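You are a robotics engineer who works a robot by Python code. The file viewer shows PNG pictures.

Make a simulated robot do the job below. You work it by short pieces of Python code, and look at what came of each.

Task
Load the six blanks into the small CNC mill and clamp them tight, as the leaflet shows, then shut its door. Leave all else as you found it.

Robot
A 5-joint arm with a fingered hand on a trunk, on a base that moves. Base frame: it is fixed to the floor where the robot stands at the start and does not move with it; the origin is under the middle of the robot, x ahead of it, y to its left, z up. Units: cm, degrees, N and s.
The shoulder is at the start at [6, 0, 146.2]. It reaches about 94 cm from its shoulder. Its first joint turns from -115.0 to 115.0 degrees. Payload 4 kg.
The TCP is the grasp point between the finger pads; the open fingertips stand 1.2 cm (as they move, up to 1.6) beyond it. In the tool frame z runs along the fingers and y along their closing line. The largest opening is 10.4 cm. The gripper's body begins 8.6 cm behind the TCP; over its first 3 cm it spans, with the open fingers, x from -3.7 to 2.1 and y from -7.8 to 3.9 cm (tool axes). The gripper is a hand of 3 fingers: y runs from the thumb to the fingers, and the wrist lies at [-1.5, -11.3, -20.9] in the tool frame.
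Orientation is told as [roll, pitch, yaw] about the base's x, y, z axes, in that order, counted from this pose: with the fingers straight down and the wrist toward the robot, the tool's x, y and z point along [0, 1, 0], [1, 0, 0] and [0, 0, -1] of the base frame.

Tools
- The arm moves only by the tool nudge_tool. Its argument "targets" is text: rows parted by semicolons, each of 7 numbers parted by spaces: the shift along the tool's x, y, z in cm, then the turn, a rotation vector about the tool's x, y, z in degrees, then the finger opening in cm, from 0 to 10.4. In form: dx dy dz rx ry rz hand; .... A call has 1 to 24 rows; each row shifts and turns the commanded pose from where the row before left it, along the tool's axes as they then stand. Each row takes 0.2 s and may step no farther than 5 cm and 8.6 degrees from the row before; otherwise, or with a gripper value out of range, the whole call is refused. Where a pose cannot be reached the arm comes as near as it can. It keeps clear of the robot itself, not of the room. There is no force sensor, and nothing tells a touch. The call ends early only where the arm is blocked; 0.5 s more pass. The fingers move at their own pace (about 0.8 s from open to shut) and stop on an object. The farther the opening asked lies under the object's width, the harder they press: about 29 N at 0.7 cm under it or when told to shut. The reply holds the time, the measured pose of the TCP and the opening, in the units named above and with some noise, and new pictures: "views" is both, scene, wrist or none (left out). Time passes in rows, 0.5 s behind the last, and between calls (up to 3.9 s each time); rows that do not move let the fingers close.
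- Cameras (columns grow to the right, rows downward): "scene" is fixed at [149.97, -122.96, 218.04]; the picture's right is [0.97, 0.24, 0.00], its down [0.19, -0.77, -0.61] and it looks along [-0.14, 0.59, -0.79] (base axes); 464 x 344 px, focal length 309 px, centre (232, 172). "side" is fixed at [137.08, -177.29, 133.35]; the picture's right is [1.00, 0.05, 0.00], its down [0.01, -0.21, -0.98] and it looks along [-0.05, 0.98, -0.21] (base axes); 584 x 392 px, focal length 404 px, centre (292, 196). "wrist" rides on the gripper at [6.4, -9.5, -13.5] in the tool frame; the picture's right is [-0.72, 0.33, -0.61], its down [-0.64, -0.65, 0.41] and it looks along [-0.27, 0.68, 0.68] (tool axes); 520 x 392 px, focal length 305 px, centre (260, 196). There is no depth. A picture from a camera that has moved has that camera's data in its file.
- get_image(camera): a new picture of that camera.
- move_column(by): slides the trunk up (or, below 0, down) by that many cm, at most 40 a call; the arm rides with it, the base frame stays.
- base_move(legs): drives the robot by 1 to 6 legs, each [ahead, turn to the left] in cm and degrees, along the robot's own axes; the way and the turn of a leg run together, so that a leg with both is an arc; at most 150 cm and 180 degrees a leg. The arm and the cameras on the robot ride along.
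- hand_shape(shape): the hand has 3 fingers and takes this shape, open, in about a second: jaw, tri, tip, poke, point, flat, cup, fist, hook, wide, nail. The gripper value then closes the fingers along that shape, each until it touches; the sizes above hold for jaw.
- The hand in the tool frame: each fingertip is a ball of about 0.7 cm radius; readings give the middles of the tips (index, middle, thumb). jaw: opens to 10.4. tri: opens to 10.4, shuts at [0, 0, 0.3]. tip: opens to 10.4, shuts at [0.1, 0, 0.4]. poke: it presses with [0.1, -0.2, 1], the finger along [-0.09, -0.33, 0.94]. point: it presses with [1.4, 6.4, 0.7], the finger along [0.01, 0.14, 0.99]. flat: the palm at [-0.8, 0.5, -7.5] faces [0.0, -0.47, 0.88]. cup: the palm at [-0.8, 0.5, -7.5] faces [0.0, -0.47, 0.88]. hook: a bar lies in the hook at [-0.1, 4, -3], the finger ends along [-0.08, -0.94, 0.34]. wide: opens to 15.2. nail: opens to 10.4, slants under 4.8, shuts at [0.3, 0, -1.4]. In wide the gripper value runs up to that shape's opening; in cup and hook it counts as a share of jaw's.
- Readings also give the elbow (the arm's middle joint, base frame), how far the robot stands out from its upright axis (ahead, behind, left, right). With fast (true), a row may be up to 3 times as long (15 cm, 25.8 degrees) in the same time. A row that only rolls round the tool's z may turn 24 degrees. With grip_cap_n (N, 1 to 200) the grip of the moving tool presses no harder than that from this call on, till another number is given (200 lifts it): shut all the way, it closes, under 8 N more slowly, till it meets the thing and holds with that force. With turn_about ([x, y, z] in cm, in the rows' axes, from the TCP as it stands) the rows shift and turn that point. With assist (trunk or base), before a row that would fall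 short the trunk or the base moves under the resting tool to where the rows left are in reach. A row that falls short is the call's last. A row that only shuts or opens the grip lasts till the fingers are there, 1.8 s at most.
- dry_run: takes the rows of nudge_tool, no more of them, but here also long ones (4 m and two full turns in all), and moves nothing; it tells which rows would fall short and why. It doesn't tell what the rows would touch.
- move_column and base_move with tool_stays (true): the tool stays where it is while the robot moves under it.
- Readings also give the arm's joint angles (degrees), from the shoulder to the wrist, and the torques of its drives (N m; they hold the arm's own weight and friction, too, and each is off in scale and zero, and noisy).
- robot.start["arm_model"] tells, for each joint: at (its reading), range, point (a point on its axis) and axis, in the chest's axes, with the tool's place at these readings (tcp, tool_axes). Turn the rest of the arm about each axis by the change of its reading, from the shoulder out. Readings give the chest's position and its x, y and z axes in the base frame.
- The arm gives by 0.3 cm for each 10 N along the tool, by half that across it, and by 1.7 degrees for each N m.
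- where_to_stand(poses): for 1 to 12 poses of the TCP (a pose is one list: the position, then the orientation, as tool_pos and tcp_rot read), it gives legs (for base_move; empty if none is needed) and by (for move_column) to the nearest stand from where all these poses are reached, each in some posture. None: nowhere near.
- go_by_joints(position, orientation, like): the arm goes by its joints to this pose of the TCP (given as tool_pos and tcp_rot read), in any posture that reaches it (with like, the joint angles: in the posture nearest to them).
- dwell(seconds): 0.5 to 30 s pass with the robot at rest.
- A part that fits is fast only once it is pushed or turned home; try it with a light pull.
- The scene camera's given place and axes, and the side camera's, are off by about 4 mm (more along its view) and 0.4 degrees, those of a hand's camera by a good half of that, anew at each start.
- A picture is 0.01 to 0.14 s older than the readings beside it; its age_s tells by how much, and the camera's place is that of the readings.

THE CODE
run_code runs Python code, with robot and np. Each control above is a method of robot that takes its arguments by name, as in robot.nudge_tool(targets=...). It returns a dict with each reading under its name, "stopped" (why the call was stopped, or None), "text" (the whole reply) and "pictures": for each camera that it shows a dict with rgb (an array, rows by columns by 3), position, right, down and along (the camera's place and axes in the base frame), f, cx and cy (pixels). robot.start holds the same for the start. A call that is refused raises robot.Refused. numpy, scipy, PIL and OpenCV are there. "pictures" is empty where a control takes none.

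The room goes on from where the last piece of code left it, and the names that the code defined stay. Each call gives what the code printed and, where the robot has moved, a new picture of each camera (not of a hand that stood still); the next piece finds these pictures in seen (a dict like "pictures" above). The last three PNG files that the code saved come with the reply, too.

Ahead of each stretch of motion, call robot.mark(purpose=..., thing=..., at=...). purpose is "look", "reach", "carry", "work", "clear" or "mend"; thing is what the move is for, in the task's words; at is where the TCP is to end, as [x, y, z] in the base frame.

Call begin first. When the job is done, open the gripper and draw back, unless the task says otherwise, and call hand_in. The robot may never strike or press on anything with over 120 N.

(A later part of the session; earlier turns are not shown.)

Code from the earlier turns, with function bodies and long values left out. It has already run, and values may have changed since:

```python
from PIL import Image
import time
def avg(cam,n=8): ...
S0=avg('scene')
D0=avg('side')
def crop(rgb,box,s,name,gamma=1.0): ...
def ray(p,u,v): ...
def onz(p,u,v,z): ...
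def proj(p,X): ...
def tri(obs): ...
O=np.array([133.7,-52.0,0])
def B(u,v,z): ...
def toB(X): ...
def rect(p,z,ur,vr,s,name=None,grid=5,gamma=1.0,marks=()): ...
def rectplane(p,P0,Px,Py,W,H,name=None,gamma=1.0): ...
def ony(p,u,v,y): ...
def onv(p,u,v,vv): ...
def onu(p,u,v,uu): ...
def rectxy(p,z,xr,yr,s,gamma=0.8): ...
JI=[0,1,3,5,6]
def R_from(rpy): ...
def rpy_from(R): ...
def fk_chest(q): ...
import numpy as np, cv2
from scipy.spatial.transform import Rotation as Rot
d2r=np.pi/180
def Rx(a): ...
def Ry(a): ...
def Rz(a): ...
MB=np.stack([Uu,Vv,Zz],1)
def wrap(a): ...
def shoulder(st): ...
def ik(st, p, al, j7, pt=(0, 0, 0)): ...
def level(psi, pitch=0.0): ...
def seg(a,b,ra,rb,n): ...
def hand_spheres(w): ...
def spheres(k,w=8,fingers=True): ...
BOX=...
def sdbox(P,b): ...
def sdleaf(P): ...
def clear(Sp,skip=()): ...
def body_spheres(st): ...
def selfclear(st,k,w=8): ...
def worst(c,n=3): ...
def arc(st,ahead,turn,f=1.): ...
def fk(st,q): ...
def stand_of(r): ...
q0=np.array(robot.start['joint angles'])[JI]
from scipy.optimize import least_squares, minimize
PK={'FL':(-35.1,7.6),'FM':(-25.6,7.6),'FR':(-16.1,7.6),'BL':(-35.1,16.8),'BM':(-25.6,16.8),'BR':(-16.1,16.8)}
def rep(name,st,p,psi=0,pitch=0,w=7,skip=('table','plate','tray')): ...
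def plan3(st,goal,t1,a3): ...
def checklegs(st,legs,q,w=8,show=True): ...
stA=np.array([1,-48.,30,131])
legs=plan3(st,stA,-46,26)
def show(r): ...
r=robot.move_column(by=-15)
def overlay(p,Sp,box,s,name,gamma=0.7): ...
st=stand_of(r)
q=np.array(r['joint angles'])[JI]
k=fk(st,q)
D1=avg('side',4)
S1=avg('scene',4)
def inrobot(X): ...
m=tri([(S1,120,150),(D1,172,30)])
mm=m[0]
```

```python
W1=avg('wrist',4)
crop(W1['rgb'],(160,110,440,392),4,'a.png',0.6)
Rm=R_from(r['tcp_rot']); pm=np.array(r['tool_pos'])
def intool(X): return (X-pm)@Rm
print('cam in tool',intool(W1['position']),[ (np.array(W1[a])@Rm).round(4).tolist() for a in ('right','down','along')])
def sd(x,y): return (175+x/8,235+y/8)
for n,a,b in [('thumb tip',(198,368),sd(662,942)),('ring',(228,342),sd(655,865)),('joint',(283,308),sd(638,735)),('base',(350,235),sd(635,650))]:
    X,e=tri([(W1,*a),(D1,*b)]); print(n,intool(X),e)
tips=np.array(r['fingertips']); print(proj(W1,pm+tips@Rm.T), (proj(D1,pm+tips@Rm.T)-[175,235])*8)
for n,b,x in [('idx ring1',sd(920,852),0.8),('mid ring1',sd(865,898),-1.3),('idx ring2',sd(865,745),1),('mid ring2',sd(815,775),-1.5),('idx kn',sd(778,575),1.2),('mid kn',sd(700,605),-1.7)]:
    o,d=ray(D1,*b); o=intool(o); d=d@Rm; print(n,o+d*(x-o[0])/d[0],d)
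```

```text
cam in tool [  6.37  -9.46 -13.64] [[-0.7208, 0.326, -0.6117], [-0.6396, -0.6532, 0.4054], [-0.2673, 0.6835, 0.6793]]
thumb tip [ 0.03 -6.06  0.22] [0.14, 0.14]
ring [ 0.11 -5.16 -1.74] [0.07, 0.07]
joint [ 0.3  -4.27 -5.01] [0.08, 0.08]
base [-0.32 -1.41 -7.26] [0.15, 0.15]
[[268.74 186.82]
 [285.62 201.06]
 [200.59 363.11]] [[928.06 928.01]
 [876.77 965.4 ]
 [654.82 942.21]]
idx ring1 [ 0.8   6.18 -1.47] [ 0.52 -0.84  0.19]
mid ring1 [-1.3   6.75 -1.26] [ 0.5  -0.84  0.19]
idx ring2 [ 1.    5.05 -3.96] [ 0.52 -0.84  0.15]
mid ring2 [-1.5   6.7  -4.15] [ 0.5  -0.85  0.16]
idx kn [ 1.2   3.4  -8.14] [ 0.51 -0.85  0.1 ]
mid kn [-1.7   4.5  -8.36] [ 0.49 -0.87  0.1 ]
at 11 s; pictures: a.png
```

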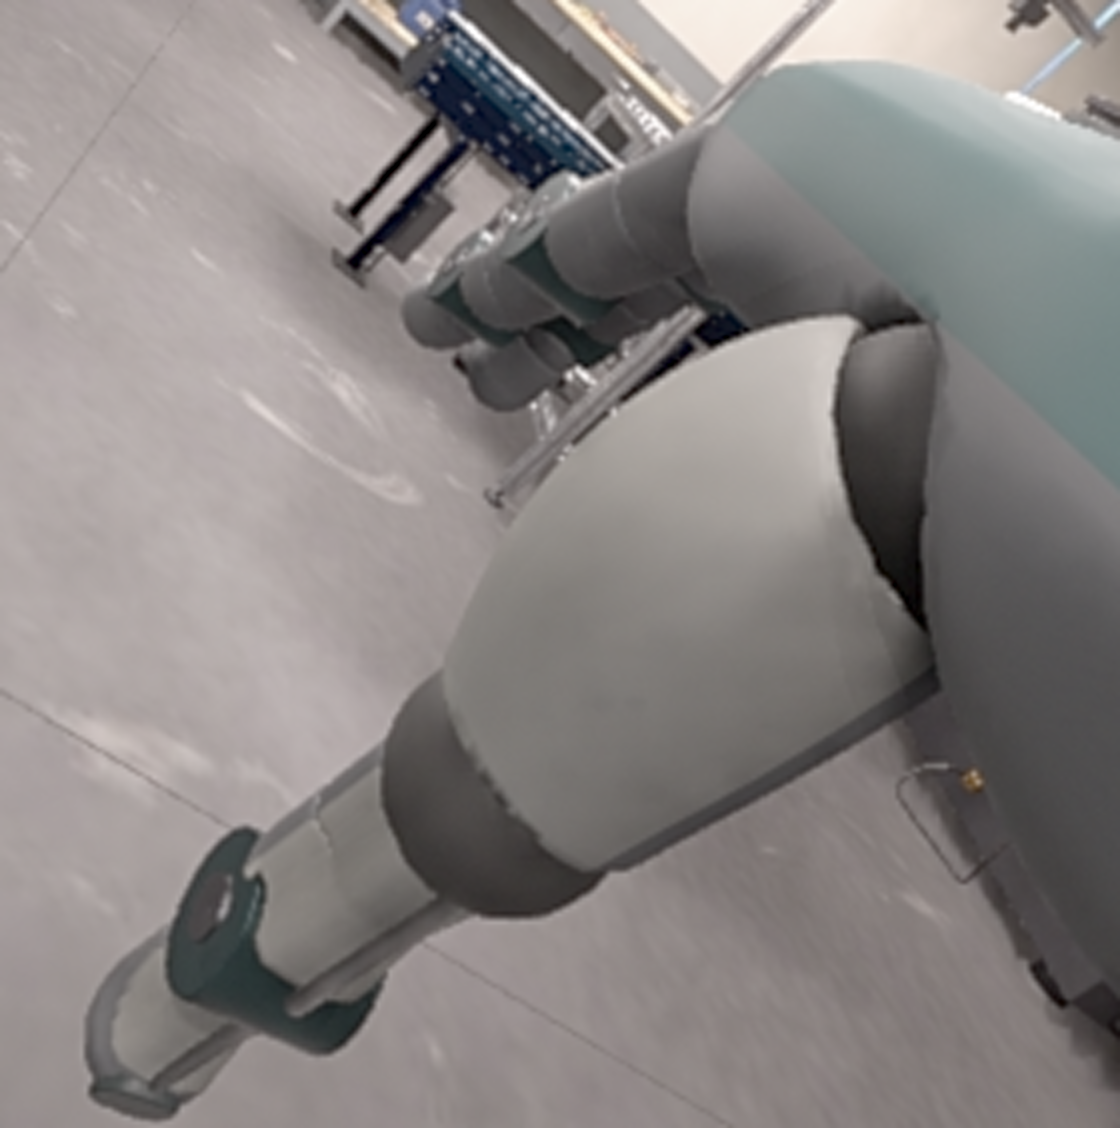

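```python
lib2=r'''
from math import comb
def hand_spheres(w):
    y=w/2+0.7
    return np.vstack([seg([0.6,y,0.35],[1.2,y*0.7+2,-4.2],.72,1.0,6),seg([1.2,y*0.7+2,-4.2],[1.2,3,-8.4],1.0,1.1,4),
      seg([-1.1,y,0.35],[-1.6,y*0.7+2,-4.2],.72,1.0,6),seg([-1.6,y*0.7+2,-4.2],[-1.7,3,-8.4],1.0,1.1,4),
      seg([0,-y,0.3],[0.3,-y*0.45-1.8,-5],.72,1.0,6),seg([0.3,-y*0.45-1.8,-5],[0,-3,-9],1.0,1.8,4)])
G={'log':[],'held':None}
def upd(r,moved_base=False):
    G['r']=r; G['log'].append({k:v for k,v in r.items() if k!='pictures'})
    s=stand_of(r)
    if moved_base or 'sts' not in G or abs(s[3]-G['st'][3])>0.6: G['sts']=[s]
    else: G['sts'].append(s)
    G['st']=np.mean(G['sts'],0)
    G['q']=np.array(r['joint angles'])[JI]
    G['p']=toB(r['tool_pos']); G['R']=MB.T@R_from(r['tcp_rot'])
    if moved_base or 'cp' not in G:
        G['cp']=G['p'].copy(); G['cR']=G['R'].copy()
def cur():
    k=fk(G['st'],G['q']); return G['cp'].copy(),k['al'],k['j7']
def cyl(st,p,al,j7):
    d=np.asarray(p,float)-shoulder(st)
    return np.array([st[2]+wrap(np.degrees(np.arctan2(d[1],d[0]))-st[2]),np.hypot(d[0],d[1]),p[2],al,j7])
def uncyl(st,c):
    S=shoulder(st); return ik(st,[S[0]+c[1]*np.cos(c[0]*d2r),S[1]+c[1]*np.sin(c[0]*d2r),c[2]],c[3],c[4])
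def bez(C,t):
    n=len(C)-1; t=np.asarray(t)[:,None]
    return sum(comb(n,i)*t**i*(1-t)**(n-i)*C[i] for i in range(n+1))
def allsph(k,w):
    Sp=spheres(k,w)
    if G['held'] is not None:
        H=G['held']; Sp=np.vstack([Sp,np.hstack([k['p']+H[:,:3]@k['R'].T,H[:,3:]])])
    return Sp
def alld(P,rad,skip):
    return np.stack([sdbox(P,b)-rad for n,b in BOX.items() if n not in skip]+[sdleaf(P)-rad])
def plan(a,b,up0=0,up1=0,w=8,margin=4.,nfree=2,skip=(),st=None,init=None,alw=0.6):
    st=G['st'] if st is None else st
    c0=cyl(st,*a); c1=cyl(st,*b)
    e=np.array([0,0,1.,0,0])
    pre=[c0]+([c0+e*up0] if up0 else []); post=([c1+e*up1] if up1 else [])+[c1]
    x0=np.array([pre[-1]+(post[0]-pre[-1])*(i+1)/(nfree+1) for i in range(nfree)])
    if init is not None: x0=x0+np.array(init)
    ts=np.linspace(0,1,26); wt=np.array([0.8,1,1,alw,alw])
    def dist(ks):
        Sp=np.array([allsph(k,w) for k in ks]); F=Sp.reshape(-1,4)
        return alld(F[:,:3],F[:,3],skip).reshape(-1,len(ks),Sp.shape[1]).min(2)
    de=dist([uncyl(st,c0),uncyl(st,c1)])
    pa=np.asarray(a[0],float); pb=np.asarray(b[0],float)
    def res(x):
        C=np.array(pre+list(x.reshape(-1,5))+post); cs=bez(C,ts); ks=[uncyl(st,c) for c in cs]
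        P=np.array([k['p'] for k in ks])
        m=np.minimum(margin,np.minimum(de[:,:1]+0.3*np.linalg.norm(P-pa,axis=1),de[:,1:]+0.3*np.linalg.norm(P-pb,axis=1))-0.05)
        pen=np.maximum(0,m-dist(ks))
        lim=[max(0,5-k['lim'])+max(0,k['D']-68) for k in ks[3:-3]]
        sc=[max(0,2.5-selfclear(st,k,w)) for k in ks[3:-3]]
        return np.concatenate([(np.diff(cs,axis=0)*wt).ravel(),4*pen.ravel(),2*np.array(lim),3*np.array(sc)])
    x=least_squares(res,x0.ravel(),diff_step=1e-4,max_nfev=40,x_scale=10).x if nfree else x0.ravel()
    C=np.array(pre+list(x.reshape(-1,5))+post)
    return [uncyl(st,c) for c in bez(C,np.linspace(0,1,300))]
def line(a,b,n=60,st=None,pt=(0,0,0)):
    st=G['st'] if st is None else st
    return [ik(st,np.asarray(a[0],float)*(1-t)+np.asarray(b[0],float)*t,a[1]*(1-t)+b[1]*t,a[2]*(1-t)+b[2]*t,pt) for t in np.linspace(0,1,n)]
def timed(ks,vmax=4.7,wmax=8.0,acc=1.6,v0=None,v1=None):
    ds=np.array([max(np.linalg.norm(b['p']-a['p']),np.degrees(Rot.from_matrix(a['R'].T@b['R']).magnitude())*vmax/wmax) for a,b in zip(ks[:-1],ks[1:])])
    s=np.concatenate([[0],np.cumsum(ds)]); L=s[-1]
    v0=acc if v0 is None else v0; v1=acc*0.6 if v1 is None else v1
    for n in range(1,400):
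        i=np.arange(n); v=np.minimum(vmax,np.minimum(v0+acc*i,v1+acc*0.7*(n-1-i)))
        if v.sum()>=L: break
    ss=np.cumsum(v)*L/v.sum(); out=[]
    for x in ss:
        j=min(max(np.searchsorted(s,x),1),len(s)-1); f=np.clip((x-s[j-1])/max(s[j]-s[j-1],1e-9),0,1); a,b=ks[j-1],ks[j]
        k=dict(b); k['p']=a['p']*(1-f)+b['p']*f; k['R']=a['R']@Rot.from_rotvec(Rot.from_matrix(a['R'].T@b['R']).as_rotvec()*f).as_matrix(); out.append(k)
    return out
def audit(ks,w=8,skip=(),st=None,n=4):
    st=G['st'] if st is None else st
    best={}
    for i,k in enumerate(ks):
        for nm,(d,j) in clear(allsph(k,w),skip).items():
            if nm not in best or d<best[nm][0]: best[nm]=(round(d,1),i,j)
    print('rows',len(ks),'ok',all(k['ok'] for k in ks),'lim',round(min(k['lim'] for k in ks),1),'Dmax',round(max(k['D'] for k in ks),1),'self',round(min(selfclear(st,k,w) for k in ks),1),sorted(best.items(),key=lambda t:t[1][0])[:n])
    return min(v[0] for v in best.values())
def rows_of(ks,ws):
    p,R=G['cp'].copy(),G['cR'].copy(); rows=[]; poses=[]
    if np.isscalar(ws): ws=[ws]*len(ks)
    for k,w in zip(ks,ws):
        d=np.round(R.T@(k['p']-p),3); rv=np.round(np.degrees(Rot.from_matrix(R.T@k['R']).as_rotvec()),3)
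        rows.append(' '.join('%.3f'%x for x in (*d,*rv))+' %.2f'%w)
        p=p+R@d; R=R@Rot.from_rotvec(rv*d2r).as_matrix(); poses.append((p,R))
    return rows,poses
def status():
    r=G['r']; k=fk(G['st'],G['q'])
    print('t',r['time'],'stopped',r['stopped'],'tcp',G['p'],'meas-cmd',G['p']-G['cp'],'rot err',np.degrees(Rot.from_matrix(G['R']@G['cR'].T).as_rotvec()),'w',r['width'],'q',G['q'],'al %.1f th %.1f'%(k['al'],k['az']-90),'tq',np.array(r['joint torques'])[JI],'st',G['st'])
def run(ks,ws,dry=True,**kw):
    rows,poses=rows_of(ks,ws)
    nch=int(np.ceil(len(rows)/24)); cuts=np.linspace(0,len(rows),nch+1).round().astype(int)
    for a,b in zip(cuts[:-1],cuts[1:]):
        txt='; '.join(rows[a:b])
        if dry:
            d=robot.dry_run(targets=txt)
            if 'every row is in reach' not in d: raise RuntimeError(d['text'])
        r=robot.nudge_tool(targets=txt,**kw)
        G['cp'],G['cR']=poses[b-1]; upd(r); G['w']=float(rows[b-1].split()[-1])
        if r['stopped'] or 'short' in r['text'] or 'blocked' in r['text']:
            print(r['text']); status(); raise RuntimeError('stopped')
    status(); return r
def ramp(w0,w1,n,a=0.1,b=0.8):
    f=np.clip((np.arange(1,n+1)/n-a)/(b-a),0,1); return w0+(w1-w0)*f
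def shot(n=4):
    p=avg('wrist',n); p['tp']=G['p'].copy(); p['tR']=G['R'].copy(); p['cp']=G['cp'].copy(); p['cR']=G['cR'].copy(); p['tips']=np.array(G['r']['fingertips']); p['t']=G['r']['time']
    G.setdefault('shots',[]).append(p); return p
'''
open('lib2.py','w').write(lib2); exec(lib2)
upd(r,True)
t=time.time()
ks=timed(plan(cur(),((37.3,4.0,90),*level(0)),up0=5,up1=4,w=9)); print(time.time()-t)
audit(ks,9)
print(np.array([np.r_[k['p'],k['al']] for k in ks]))
rows,_=rows_of(ks,ramp(10.4,8.2,len(ks))); print(robot.dry_run(targets='; '.join(rows[:24]))['text'])
```

```text
6.839978218078613
rows 15 ok True lim 2.0 Dmax 49.1 self 0.3 [('tray', (6.7, 14, 54)), ('table', (10.6, 14, 34)), ('leaf', (14.9, 14, 34)), ('rwall', (23.0, 14, 8))]
[[ 36.7  -41.92  87.89  25.6 ]
 [ 38.83 -39.89  87.63  26.76]
 [ 41.5  -36.57  86.77  28.45]
 [ 43.62 -32.88  85.93  30.37]
 [ 45.12 -28.84  85.38  32.48]
 [ 45.82 -24.56  85.47  35.04]
 [ 45.6  -20.4   86.63  38.19]
 [ 44.79 -16.52  88.42  41.42]
 [ 43.75 -12.61  90.01  44.27]
 [ 42.54  -8.57  91.07  46.84]
 [ 41.13  -4.49  91.58  49.11]
 [ 39.62  -0.79  91.58  50.92]
 [ 38.38   1.87  91.22  52.11]
 [ 37.56   3.5   90.64  52.81]
 [ 37.3    4.    90.    53.  ]]
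every row is in reach
fingertips at the last pose, as now bent (base frame): [[168.8, -73.2, 89.6], [169.3, -74.9, 89.5], [157.5, -76.2, 89.7]]
at 11 s; pictures: scene, wrist, side
```

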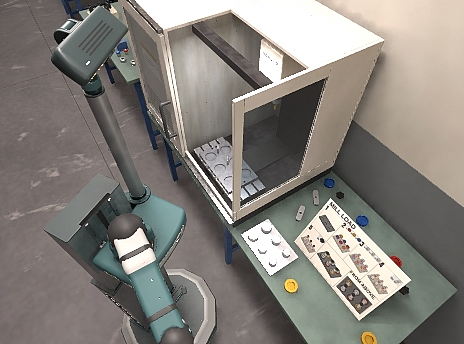

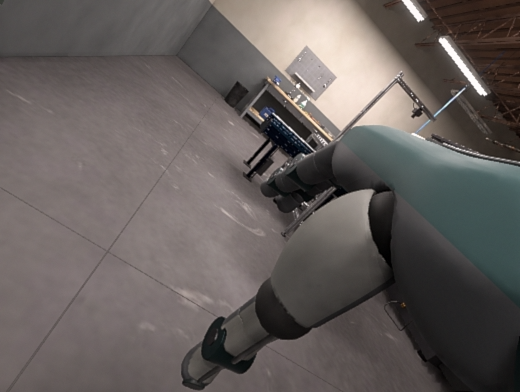

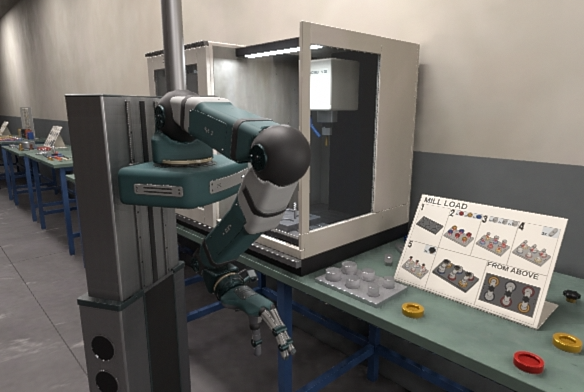

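```python
r=run(ks,ramp(10.4,8.2,len(ks)))
print(r['text'])
W=shot(6)
crop(W['rgb'],(0,0,520,392),2,'a.png')
rectplane(W,B(22,35.7,105),B(65,35.7,105),B(22,20.5,78.3),1290,920,'b.png')
rect(W,79.8,(25,55),(-5,25),30,'c.png',5)
print('cam in tool',(toB(W['position'])-G['p'])@G['R'], (toB(W['position'])-G['cp'])@G['cR'])
```

```text
t 15.5 stopped None tcp [37.38  4.04 89.76] meas-cmd [ 0.08  0.04 -0.24] rot err [ 0.14  0.03 -0.23] w 8.16 q [-25.4  62.2 102.7 -22.    0.2] al 52.9 th -34.0 tq [  0.84 -19.36  -4.1   -0.72   0.01] st [  2.02 -46.27  30.6  131.44]
time: 15.5
tool_pos: [163.39, -75.06, 89.76]
tcp_rot: [0.1, -0.1, 11.7]
width: 8.16
shape: jaw
fingertips: [[0.55, 4.74, 0.34], [-1.12, 4.87, 0.43], [0.05, -4.9, 0.28]]
joint angles: [-25.4, 62.2, 0.0, 102.7, 0.0, -22.0, 0.2]
joint torques: [0.84, -19.36, 0.32, -4.1, -0.08, -0.72, 0.01]
elbow: [140.09, -81.57, 143.74]
joints allow a turn about the tool's z of: [0.0, 0.0]
trunk travel left (down, up): [-82.5, 16.5]
robot x, y, heading: [102.96, -86.76, -13.4]
stands out: [63.4, 28.6, 32.6, 32.6]
chest position: [103.06, -86.6, 131.44]
chest axes: [[0.9724, -0.2335, -0.0001], [0.2335, 0.9724, -0.0002], [0.0001, 0.0001, 1.0]]
cam in tool [  6.34  -9.67 -13.71] [  6.31  -9.59 -13.46]
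at 16 s; pictures: scene, wrist, side, a.png, b.png, c.png
```

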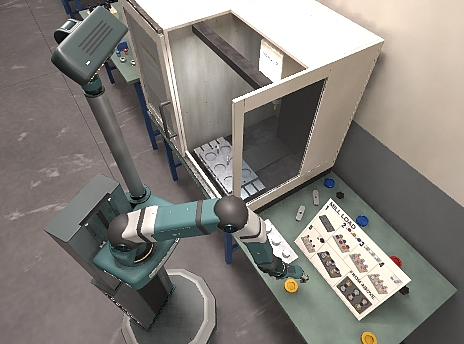

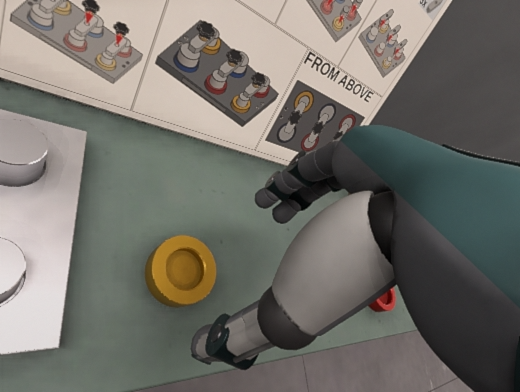

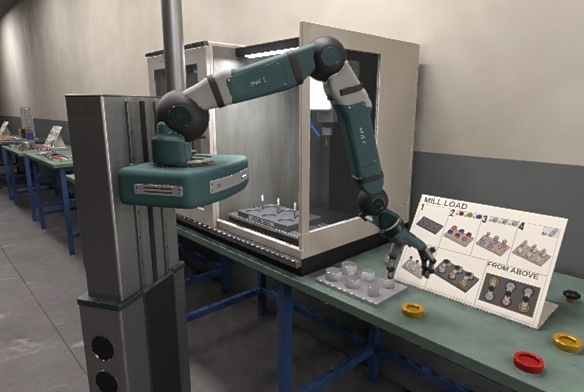

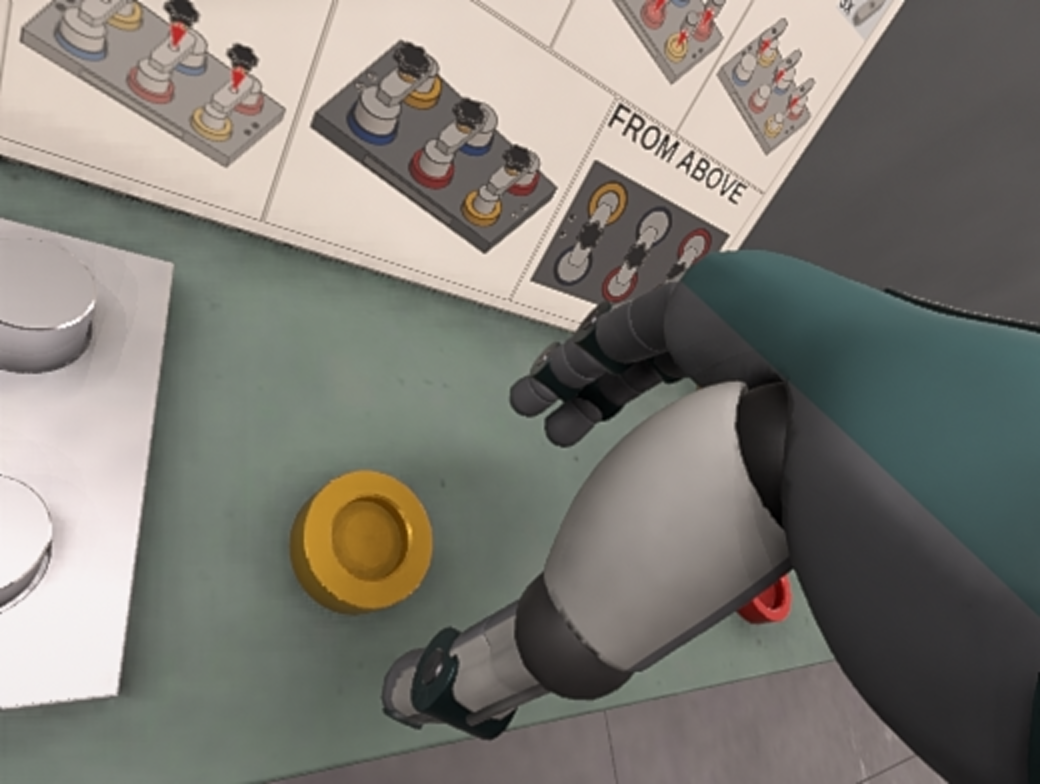

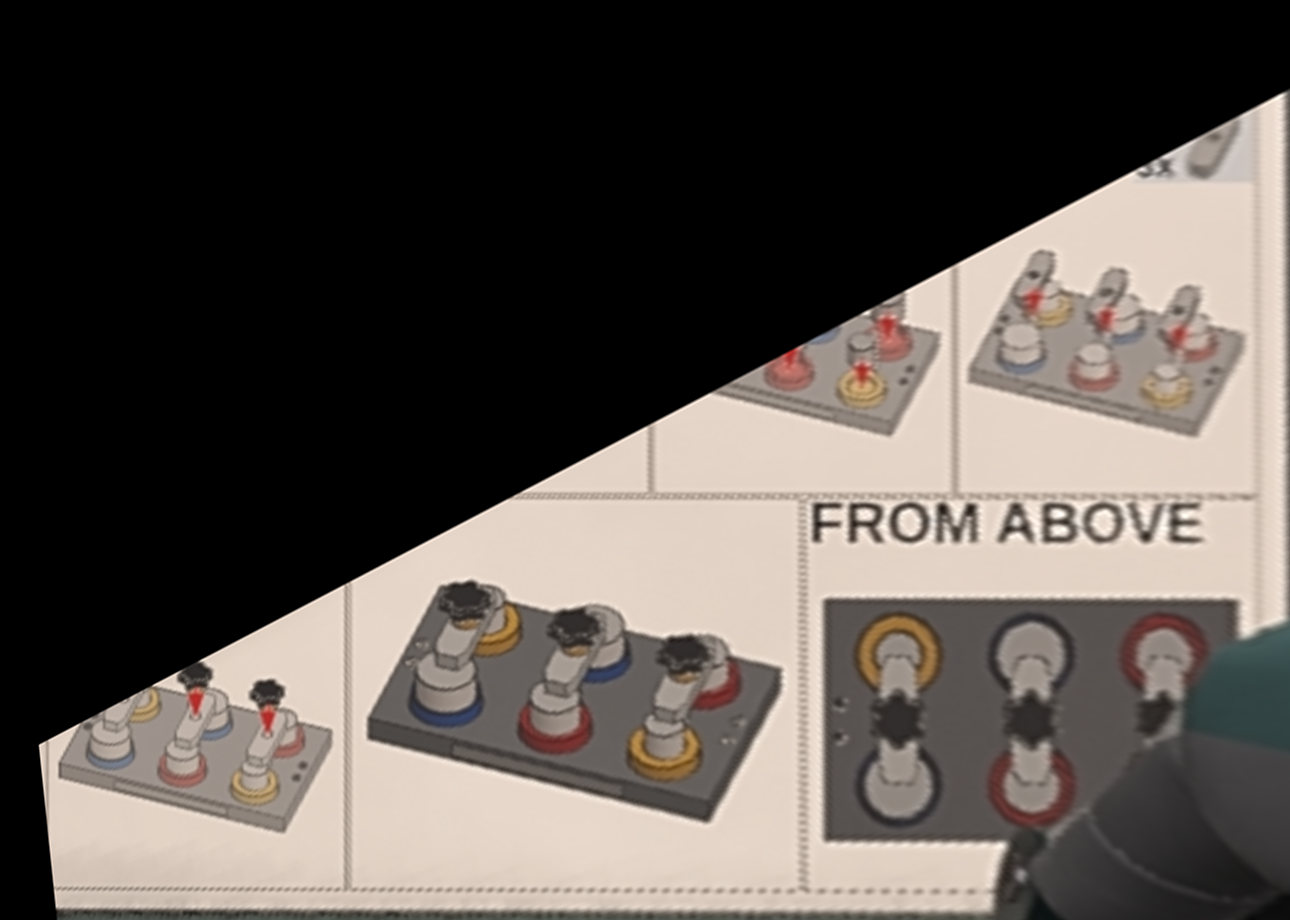

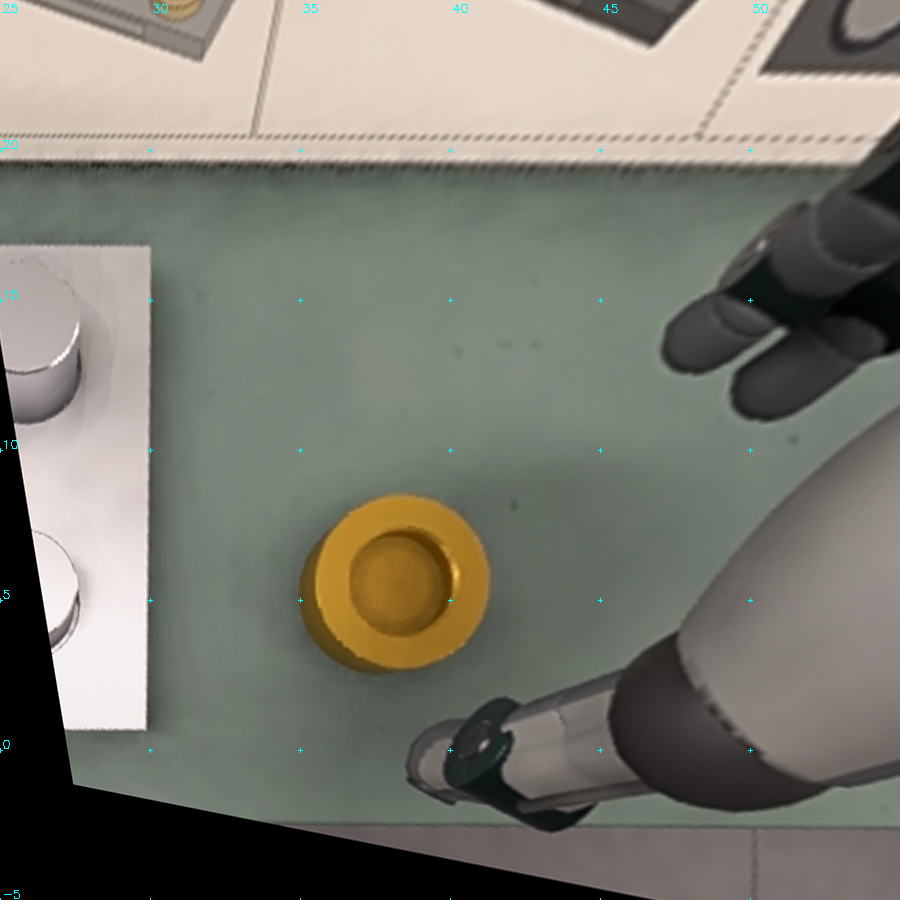

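```python
lib3=r'''
from scipy.spatial import ConvexHull
from scipy.ndimage import map_coordinates, gaussian_filter
def Bm(X): return O+np.asarray(X,float)@MB.T
def pj(p,X): return proj(p,Bm(X))
def bz(p,u,v,z): return toB(onz(p,u,v,z))
def chan(p,col):
    a=np.asarray(p['rgb'],np.float32); R_,G_,B_=a[...,0],a[...,1],a[...,2]; s=R_+G_+B_+25
    return {'y':(R_-B_)/s*2,'r':(R_-G_)/s*2,'b':(B_-R_)/s*2,'g':s/765,'k':1-s/300}[col]
def circ(c,r,n=72,ax=None):
    a=np.linspace(0,2*np.pi,n,endpoint=False); P=np.stack([np.cos(a)*r,np.sin(a)*r,0*a],1)
    if ax is not None:
        ax=np.asarray(ax)/np.linalg.norm(ax); rv=np.cross([0,0,1],ax); s=np.linalg.norm(rv)
        if s>1e-9: P=Rot.from_rotvec(rv/s*np.arctan2(s,ax[2])).apply(P)
    return np.asarray(c,float)+P
def outline(p,c,r,z0,z1,ax=None,n=72):
    a=np.array([0,0,1.]) if ax is None else np.asarray(ax)/np.linalg.norm(ax)
    top=np.array([c[0],c[1],z1]); q=pj(p,np.vstack([circ(top-a*(z1-z0),r,n,ax),circ(top,r,n,ax)])); h=ConvexHull(q); return q[h.vertices]
def resamp(poly,n):
    P=np.vstack([poly,poly[:1]]); s=np.r_[0,np.cumsum(np.linalg.norm(np.diff(P,axis=0),axis=1))]; t=np.linspace(0,s[-1],n,endpoint=False)
    return np.stack([np.interp(t,s,P[:,0]),np.interp(t,s,P[:,1])],1)
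def normals(P):
    T=np.roll(P,-1,0)-np.roll(P,1,0); N=np.stack([T[:,1],-T[:,0]],1); N/=np.linalg.norm(N,axis=1)[:,None]
    if ((P-P.mean(0))*N).sum()<0: N=-N
    return N
def edges(img,P,rng=5,sign=-1,thr=0.02):
    N=normals(P); ts=np.arange(-rng,rng+.01,0.25); Q=P[:,None]+ts[None,:,None]*N[:,None]
    ins=(Q[...,0].min(1)>1)&(Q[...,1].min(1)>1)&(Q[...,0].max(1)<img.shape[1]-1)&(Q[...,1].max(1)<img.shape[0]-1)
    if img.ndim==2: img=img[...,None]
    g=[np.gradient(map_coordinates(gaussian_filter(img[...,c],0.5),[Q[...,1]-.5,Q[...,0]-.5],order=3,mode='nearest'),0.25,axis=1) for c in range(img.shape[2])]
    g=np.sqrt(sum(x*x for x in g)) if sign==0 else g[0]*sign
    j=g[:,1:-1].argmax(1)+1; i=np.arange(len(P)); a,b,c=g[i,j-1],g[i,j],g[i,j+1]
    t=ts[j]+0.25*np.clip(0.5*(a-c)/np.minimum(a-2*b+c,-1e-9),-1,1); ok=(b>thr)&ins&(j>1)&(j<len(ts)-2)
    return (P+t[:,None]*N)[ok]
def pdist(poly,E):
    A=poly; Bq=np.roll(poly,-1,0); d=Bq-A; L=(d*d).sum(1)+1e-12
    t=np.clip(((E[:,None]-A)*d).sum(-1)/L,0,1); D=E[:,None]-(A+t[...,None]*d); dd=np.linalg.norm(D,axis=-1); j=dd.argmin(1); i=np.arange(len(E))
    sg=np.sign((D[i,j]*(A[j]+d[j]/2-poly.mean(0))).sum(1)); return dd[i,j]*sg
def fitshape(p,img,fun,x0,rngs=(8,3,2),sign=-1,thr=0.02,n=140,keep=None,fs=0.4):
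    x=np.array(x0,float)
    for rg in rngs:
        E=edges(img,resamp(fun(x),n),rg,sign,thr)
        if keep is not None: E=E[keep(E)]
        s=least_squares(lambda x:pdist(fun(x),E),x,loss='cauchy',f_scale=max(fs,rg/6),diff_step=None,x_scale=1.0); x=s.x
    d=pdist(fun(x),E); inl=np.abs(d)<0.8
    return x,E,(int(inl.sum()),round(float(np.sqrt((d[inl]**2).mean())),2))
def draw(p,polys,name,E=(),box=None,s=5,gamma=0.8,pad=25):
    allp=np.vstack(polys)
    if box is None: box=(max(0,int(allp[:,0].min()-pad)),max(0,int(allp[:,1].min()-pad)),int(allp[:,0].max()+pad),int(allp[:,1].max()+pad))
    x0,y0,x1,y1=box; a=np.clip(np.asarray(p['rgb'],np.float32),0,255)[y0:y1,x0:x1]; a=255*(a/255)**gamma
    im=np.clip(cv2.resize(a,None,fx=s,fy=s,interpolation=cv2.INTER_CUBIC),0,255).astype(np.uint8).copy()
    for P in polys: cv2.polylines(im,[((P-[x0,y0])*s*16-8).astype(np.int32)],True,(0,255,255),1,cv2.LINE_AA,4)
    for e in E: cv2.circle(im,tuple(((e-[x0,y0])*s).astype(int).tolist()),1,(255,0,255),-1)
    if name: Image.fromarray(im).save(name)
    return im
'''
open('lib3.py','w').write(lib3); exec(lib3)
for z0 in (77.8,78.1,78.4):
    fun=lambda x:outline(W,x[:2],x[2],z0,z0+x[3])
    x,E,qf=fitshape(W,chan(W,'y'),fun,[38.4,5.6,2.9,1.5]); print(z0,x,qf)
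draw(W,[fun(x)],'a.png',E,s=8)
for cam in (D0,S0):
    fun=lambda x:outline(cam,x[:2],x[2],78.1,78.1+x[3])
    x,E,qf=fitshape(cam,chan(cam,'y'),fun,[38.4,5.6,2.9,1.5],rngs=(3,2,1.5)); print(x,qf)
    if cam is D0: draw(cam,[fun(x)],'b.png',E,s=14)
```

```text
77.8 [38.64  5.74  2.97  1.57] (124, 0.23)
78.1 [38.5   5.66  2.94  1.55] (124, 0.23)
78.4 [38.36  5.59  2.91  1.53] (124, 0.23)
[38.22  6.25  2.74  0.91] (113, 0.24)
[37.93  5.99  3.29 -0.47] (127, 0.14)
at 16 s; pictures: a.png, b.png
```

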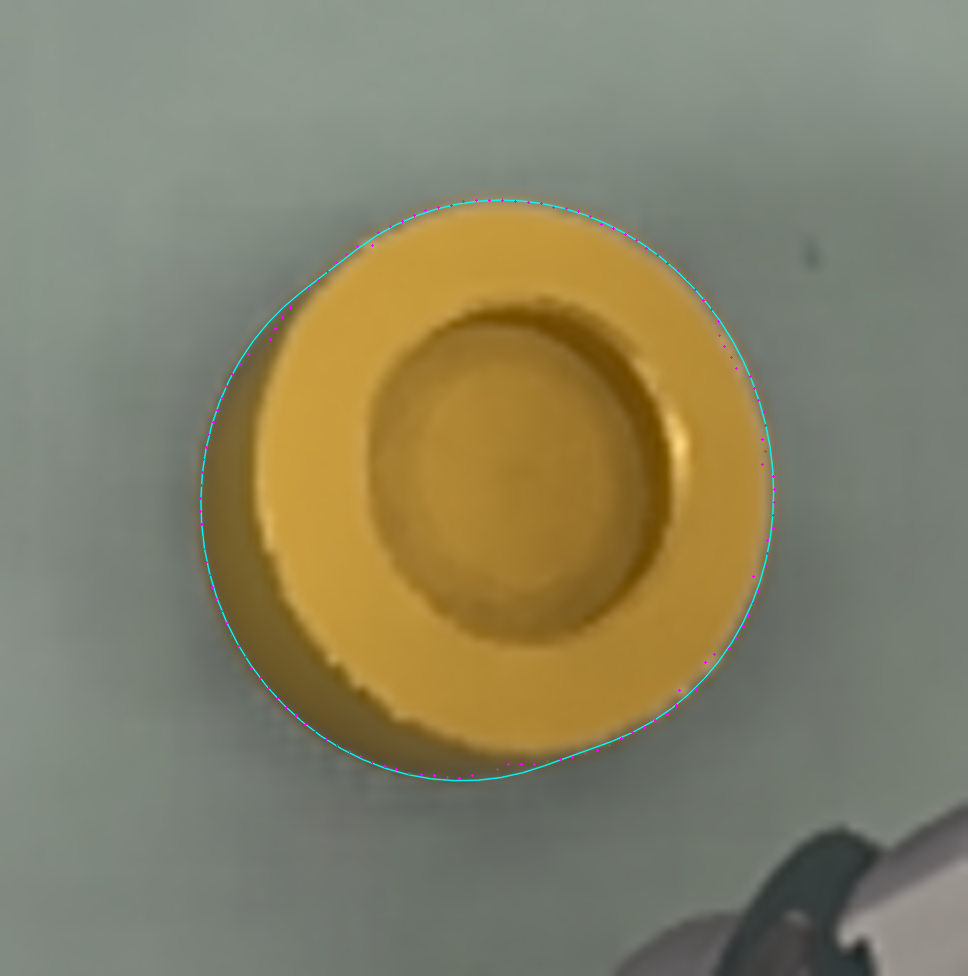

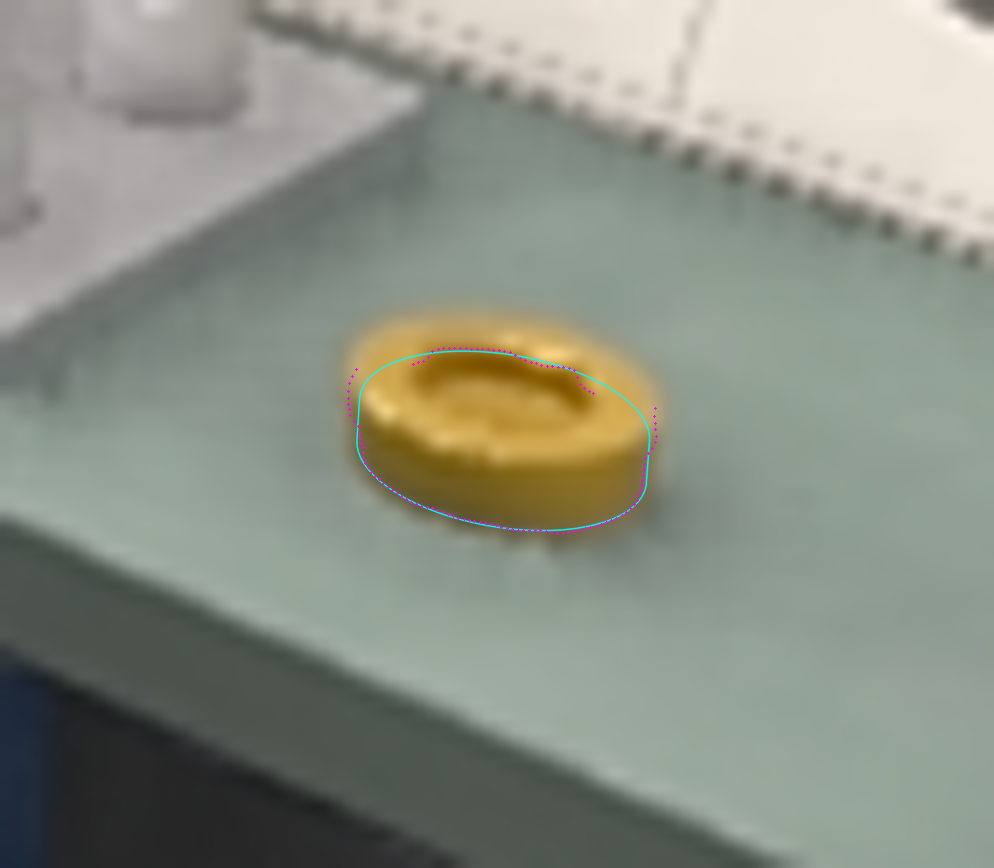

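```python
Wa=W
ks=timed(line(cur(),((38.4,5.6,82.6),*level(0))))
r=run(ks,8.2)
Wb=shot(6)
print('cam in tool',(toB(Wb['position'])-G['p'])@G['R'], (toB(Wb['position'])-G['cp'])@G['cR'])
def rgbf(p): return np.asarray(p['rgb'],np.float32)/255
for z0 in (77.6,78.0,78.4):
    for Wx in (Wa,Wb):
        fun=lambda x:outline(Wx,x[:2],x[2],z0,z0+x[3])
        x,E,qf=fitshape(Wx,chan(Wx,'y'),fun,[38.5,5.6,2.9,1.5]); print(z0,x,qf)
draw(Wb,[fun(x)],'a.png',E,s=7)
```

```text
t 16.7 stopped None tcp [38.3   5.69 82.33] meas-cmd [-0.1   0.09 -0.27] rot err [ 0.06  0.08 -0.21] w 8.16 q [-25.4  75.1  89.8 -22.    0.2] al 52.9 th -34.0 tq [  0.82 -20.83  -3.48  -0.79  -0.04] st [  2.02 -46.26  30.6  131.44]
cam in tool [  6.22  -9.5  -13.53] [  6.37  -9.46 -13.27]
77.6 [38.74  5.78  3.    1.58] (124, 0.23)
77.6 [38.71  5.84  2.97  1.71] (125, 0.27)
78.0 [38.55  5.69  2.95  1.56] (124, 0.23)
78.0 [38.47  5.74  2.9   1.67] (125, 0.27)
78.4 [38.36  5.59  2.91  1.53] (124, 0.23)
78.4 [38.23  5.65  2.84  1.64] (125, 0.27)
at 17 s; pictures: scene, wrist, side, a.png
```

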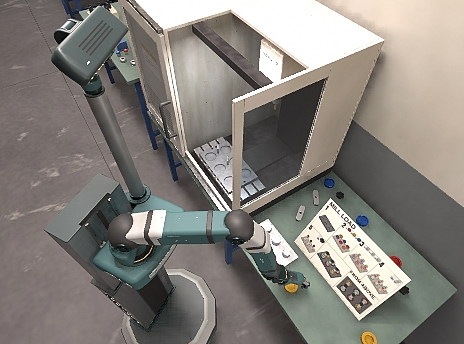

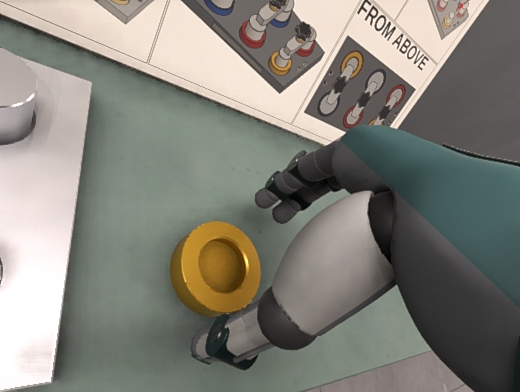

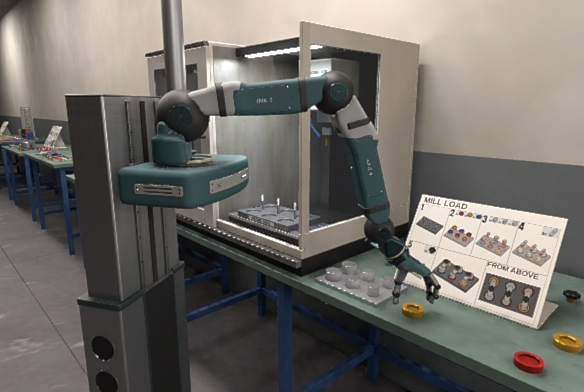

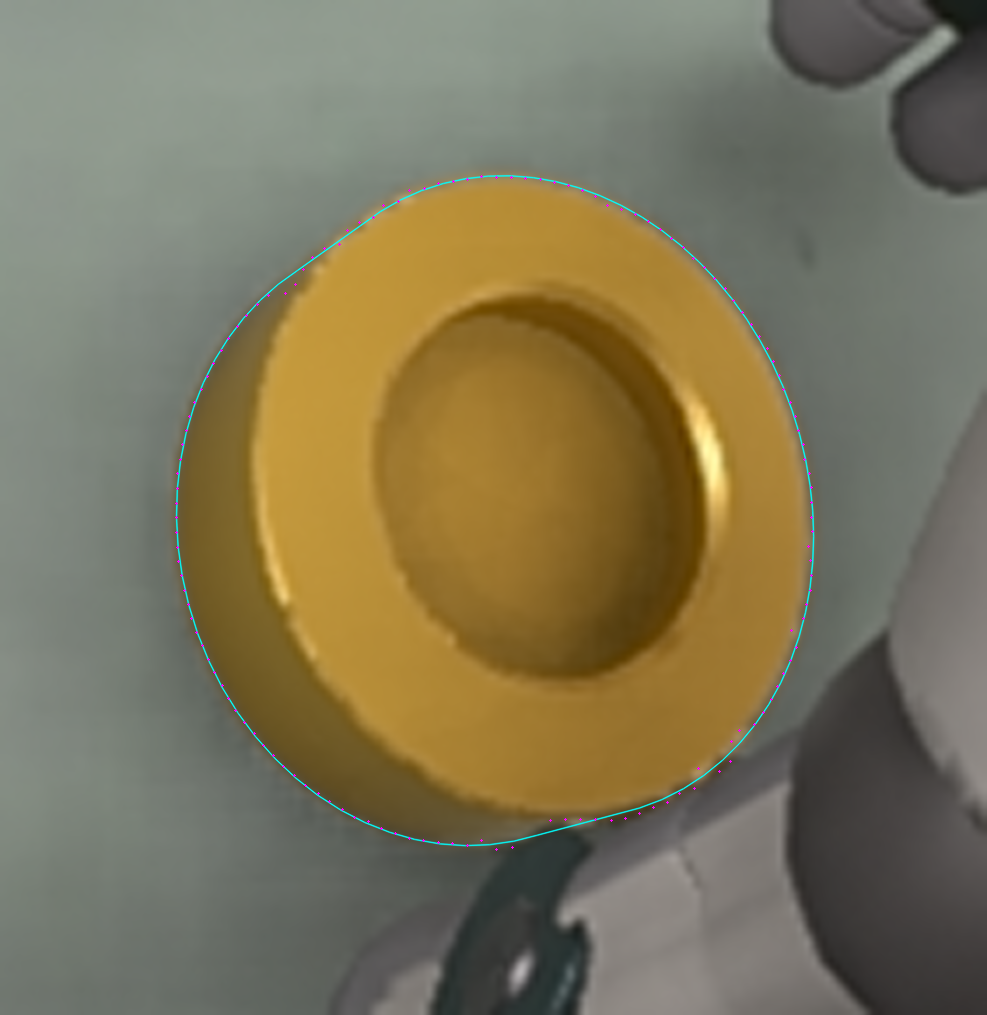

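```python
CAMP=np.array([6.36,-9.52,-13.55]); CAMR=np.array([[-0.7208, 0.326, -0.6117], [-0.6396, -0.6532, 0.4054], [-0.2673, 0.6835, 0.6793]])
print([ (np.array([W_[a] for a in ('right','down','along')])@MB@W_['tR']).round(4).tolist() for W_ in (Wa,Wb)])
kk=ik(G['st'],(38.55,5.72,79.65),*level(0),pt=(-0.12,0.03,0))
ks=timed(line(cur(),(kk['p'],*level(0))))
r=run(ks+[ks[-1]],[8.2]*len(ks)+[4.6],grip_cap_n=20)
print(r['fingertips'])
Wc=shot(4)
crop(Wc['rgb'],(150,150,350,380),4,'a.png',0.8)
```

```text
[[[-0.721, 0.3243, -0.6125], [-0.6387, -0.6542, 0.4053], [-0.2693, 0.6833, 0.6786]], [[-0.7194, 0.3267, -0.613], [-0.6409, -0.6524, 0.4046], [-0.2678, 0.6837, 0.6787]]]
t 19.0 stopped None tcp [38.43  5.6  79.63] meas-cmd [-0.01 -0.17 -0.02] rot err [ 0.2   0.11 -0.27] w 4.95 q [-25.4  79.7  85.6 -22.4   0.3] al 52.9 th -34.0 tq [  0.81 -20.41  -4.29  -0.8    0.01] st [  2.02 -46.26  30.6  131.44]
[[0.56, 3.47, 0.35], [-1.1, 3.28, 0.35], [-0.06, -3.24, 0.27]]
at 19 s; pictures: scene, wrist, side, a.png
```

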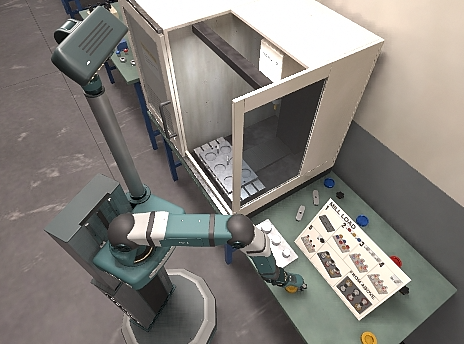

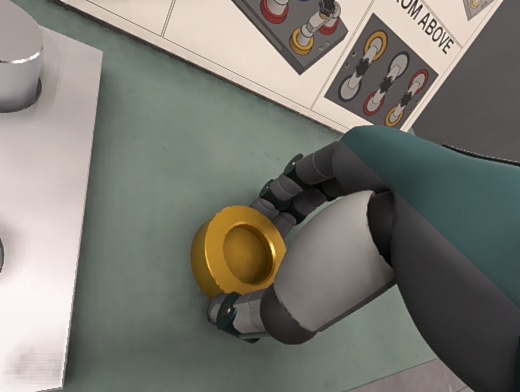

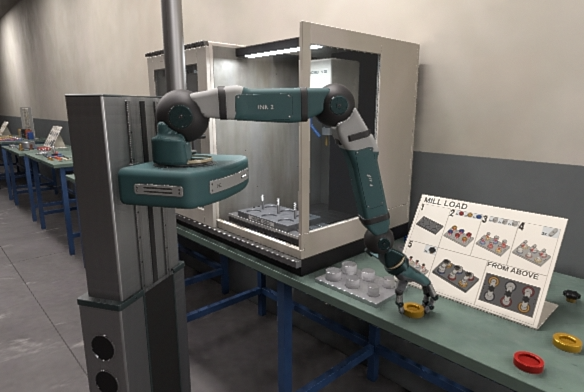

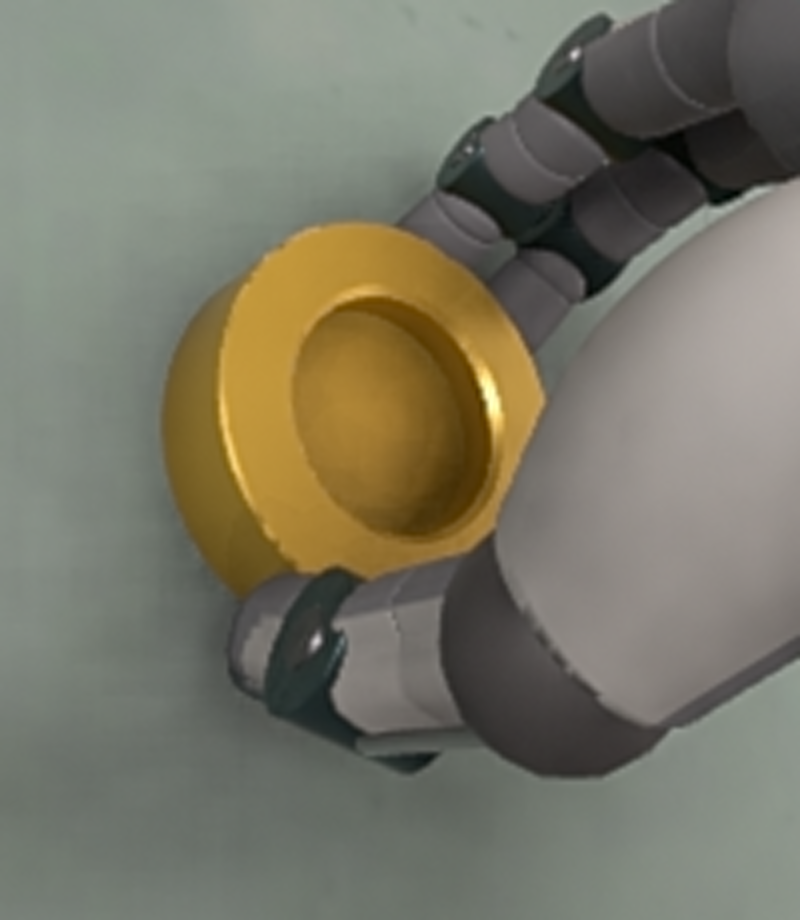

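```python
def maskkeep(p,col,thr=0.25,d=3):
    img=chan(p,col)
    a=np.asarray(p['rgb'],np.float32)
    return img
def rimfit(p,c0,r,ax0=(0,0),freer=False,rngs=(6,3,2),thr=0.02,keep=None,img=None):
    img=rgbf(p) if img is None else img
    fun=lambda x:pj(p,circ(x[:3],r,72,(x[3],x[4],1)))
    return fitshape(p,img,fun,[*c0,*ax0],rngs,0,thr,keep=keep)+(fun,)
# joint fit: outer outline + top rim + recess rim, nest radius given
def nestfit(p,col,x0,R_=2.8,H_=1.6,rin=1.75,freeax=True,name=None,rngs=(6,3,2),vis=None):
    x=np.array(x0,float); ic=chan(p,col); ig=rgbf(p)
    def shapes(x):
        ax=(x[3],x[4],1)
        return outline(p,x[:2],R_,x[2]-H_,x[2],ax),pj(p,circ(x[:3],R_-0.06,72,ax)),pj(p,circ(x[:3],rin,72,ax))
    for rg in rngs:
        sh=shapes(x); Es=[edges(ic,resamp(sh[0],140),rg,-1,0.03),edges(ig,resamp(sh[1],100),rg,0,0.03),edges(ig,resamp(sh[2],80),min(rg,3),0,0.02)]
        if vis is not None: Es=[E[vis(E)] for E in Es]
        def res(x):
            sh=shapes(x); return np.concatenate([pdist(s,E)*w for s,E,w in zip(sh,Es,(1,1,0.5))]+[np.array(x[3:5])*(1 if freeax else 1000)])
        x=least_squares(res,x,loss='cauchy',f_scale=max(0.5,rg/5)).x
    d=res(x)
    if name: draw(p,list(shapes(x)),name,np.vstack(Es),s=7)
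    return x,(int((abs(d)<0.8).sum()),len(d))
for Wx in (Wa,Wb):
    for R_ in (2.8,2.9): print(R_,nestfit(Wx,'y',[38.4,5.6,79.8,0,0],R_,rin=R_*0.61))
for R_ in (2.9,2.8): print(R_,nestfit(Wc,'y',[38.4,5.6,79.9,0.1,-0.1],R_,rin=R_*0.61,name='a.png'))
print(Wc['position'],toB(Wc['position']),G['cp']+G['cR']@CAMP)
D2=avg('side',4); crop(D2['rgb'],(385,280,450,330),14,'b.png',0.8)
```

```text
2.8 (array([37.98,  5.41, 80.63, -0.05, -0.02]), (303, 318))
2.9 (array([38.36,  5.6 , 79.87, -0.04, -0.01]), (304, 320))
2.8 (array([38.08,  5.6 , 80.16, -0.05, -0.01]), (281, 313))
2.9 (array([38.41,  5.74, 79.65, -0.04, -0.  ]), (285, 315))
2.9 (array([38.39,  5.89, 79.65, -0.04, -0.02]), (207, 227))
2.8 (array([38.09,  5.78, 80.02, -0.05, -0.03]), (211, 228))
[154.7  -70.23  93.14] [27.77  1.47 93.14] [27.84  1.43 93.2 ]
at 19 s; pictures: a.png, b.png
```

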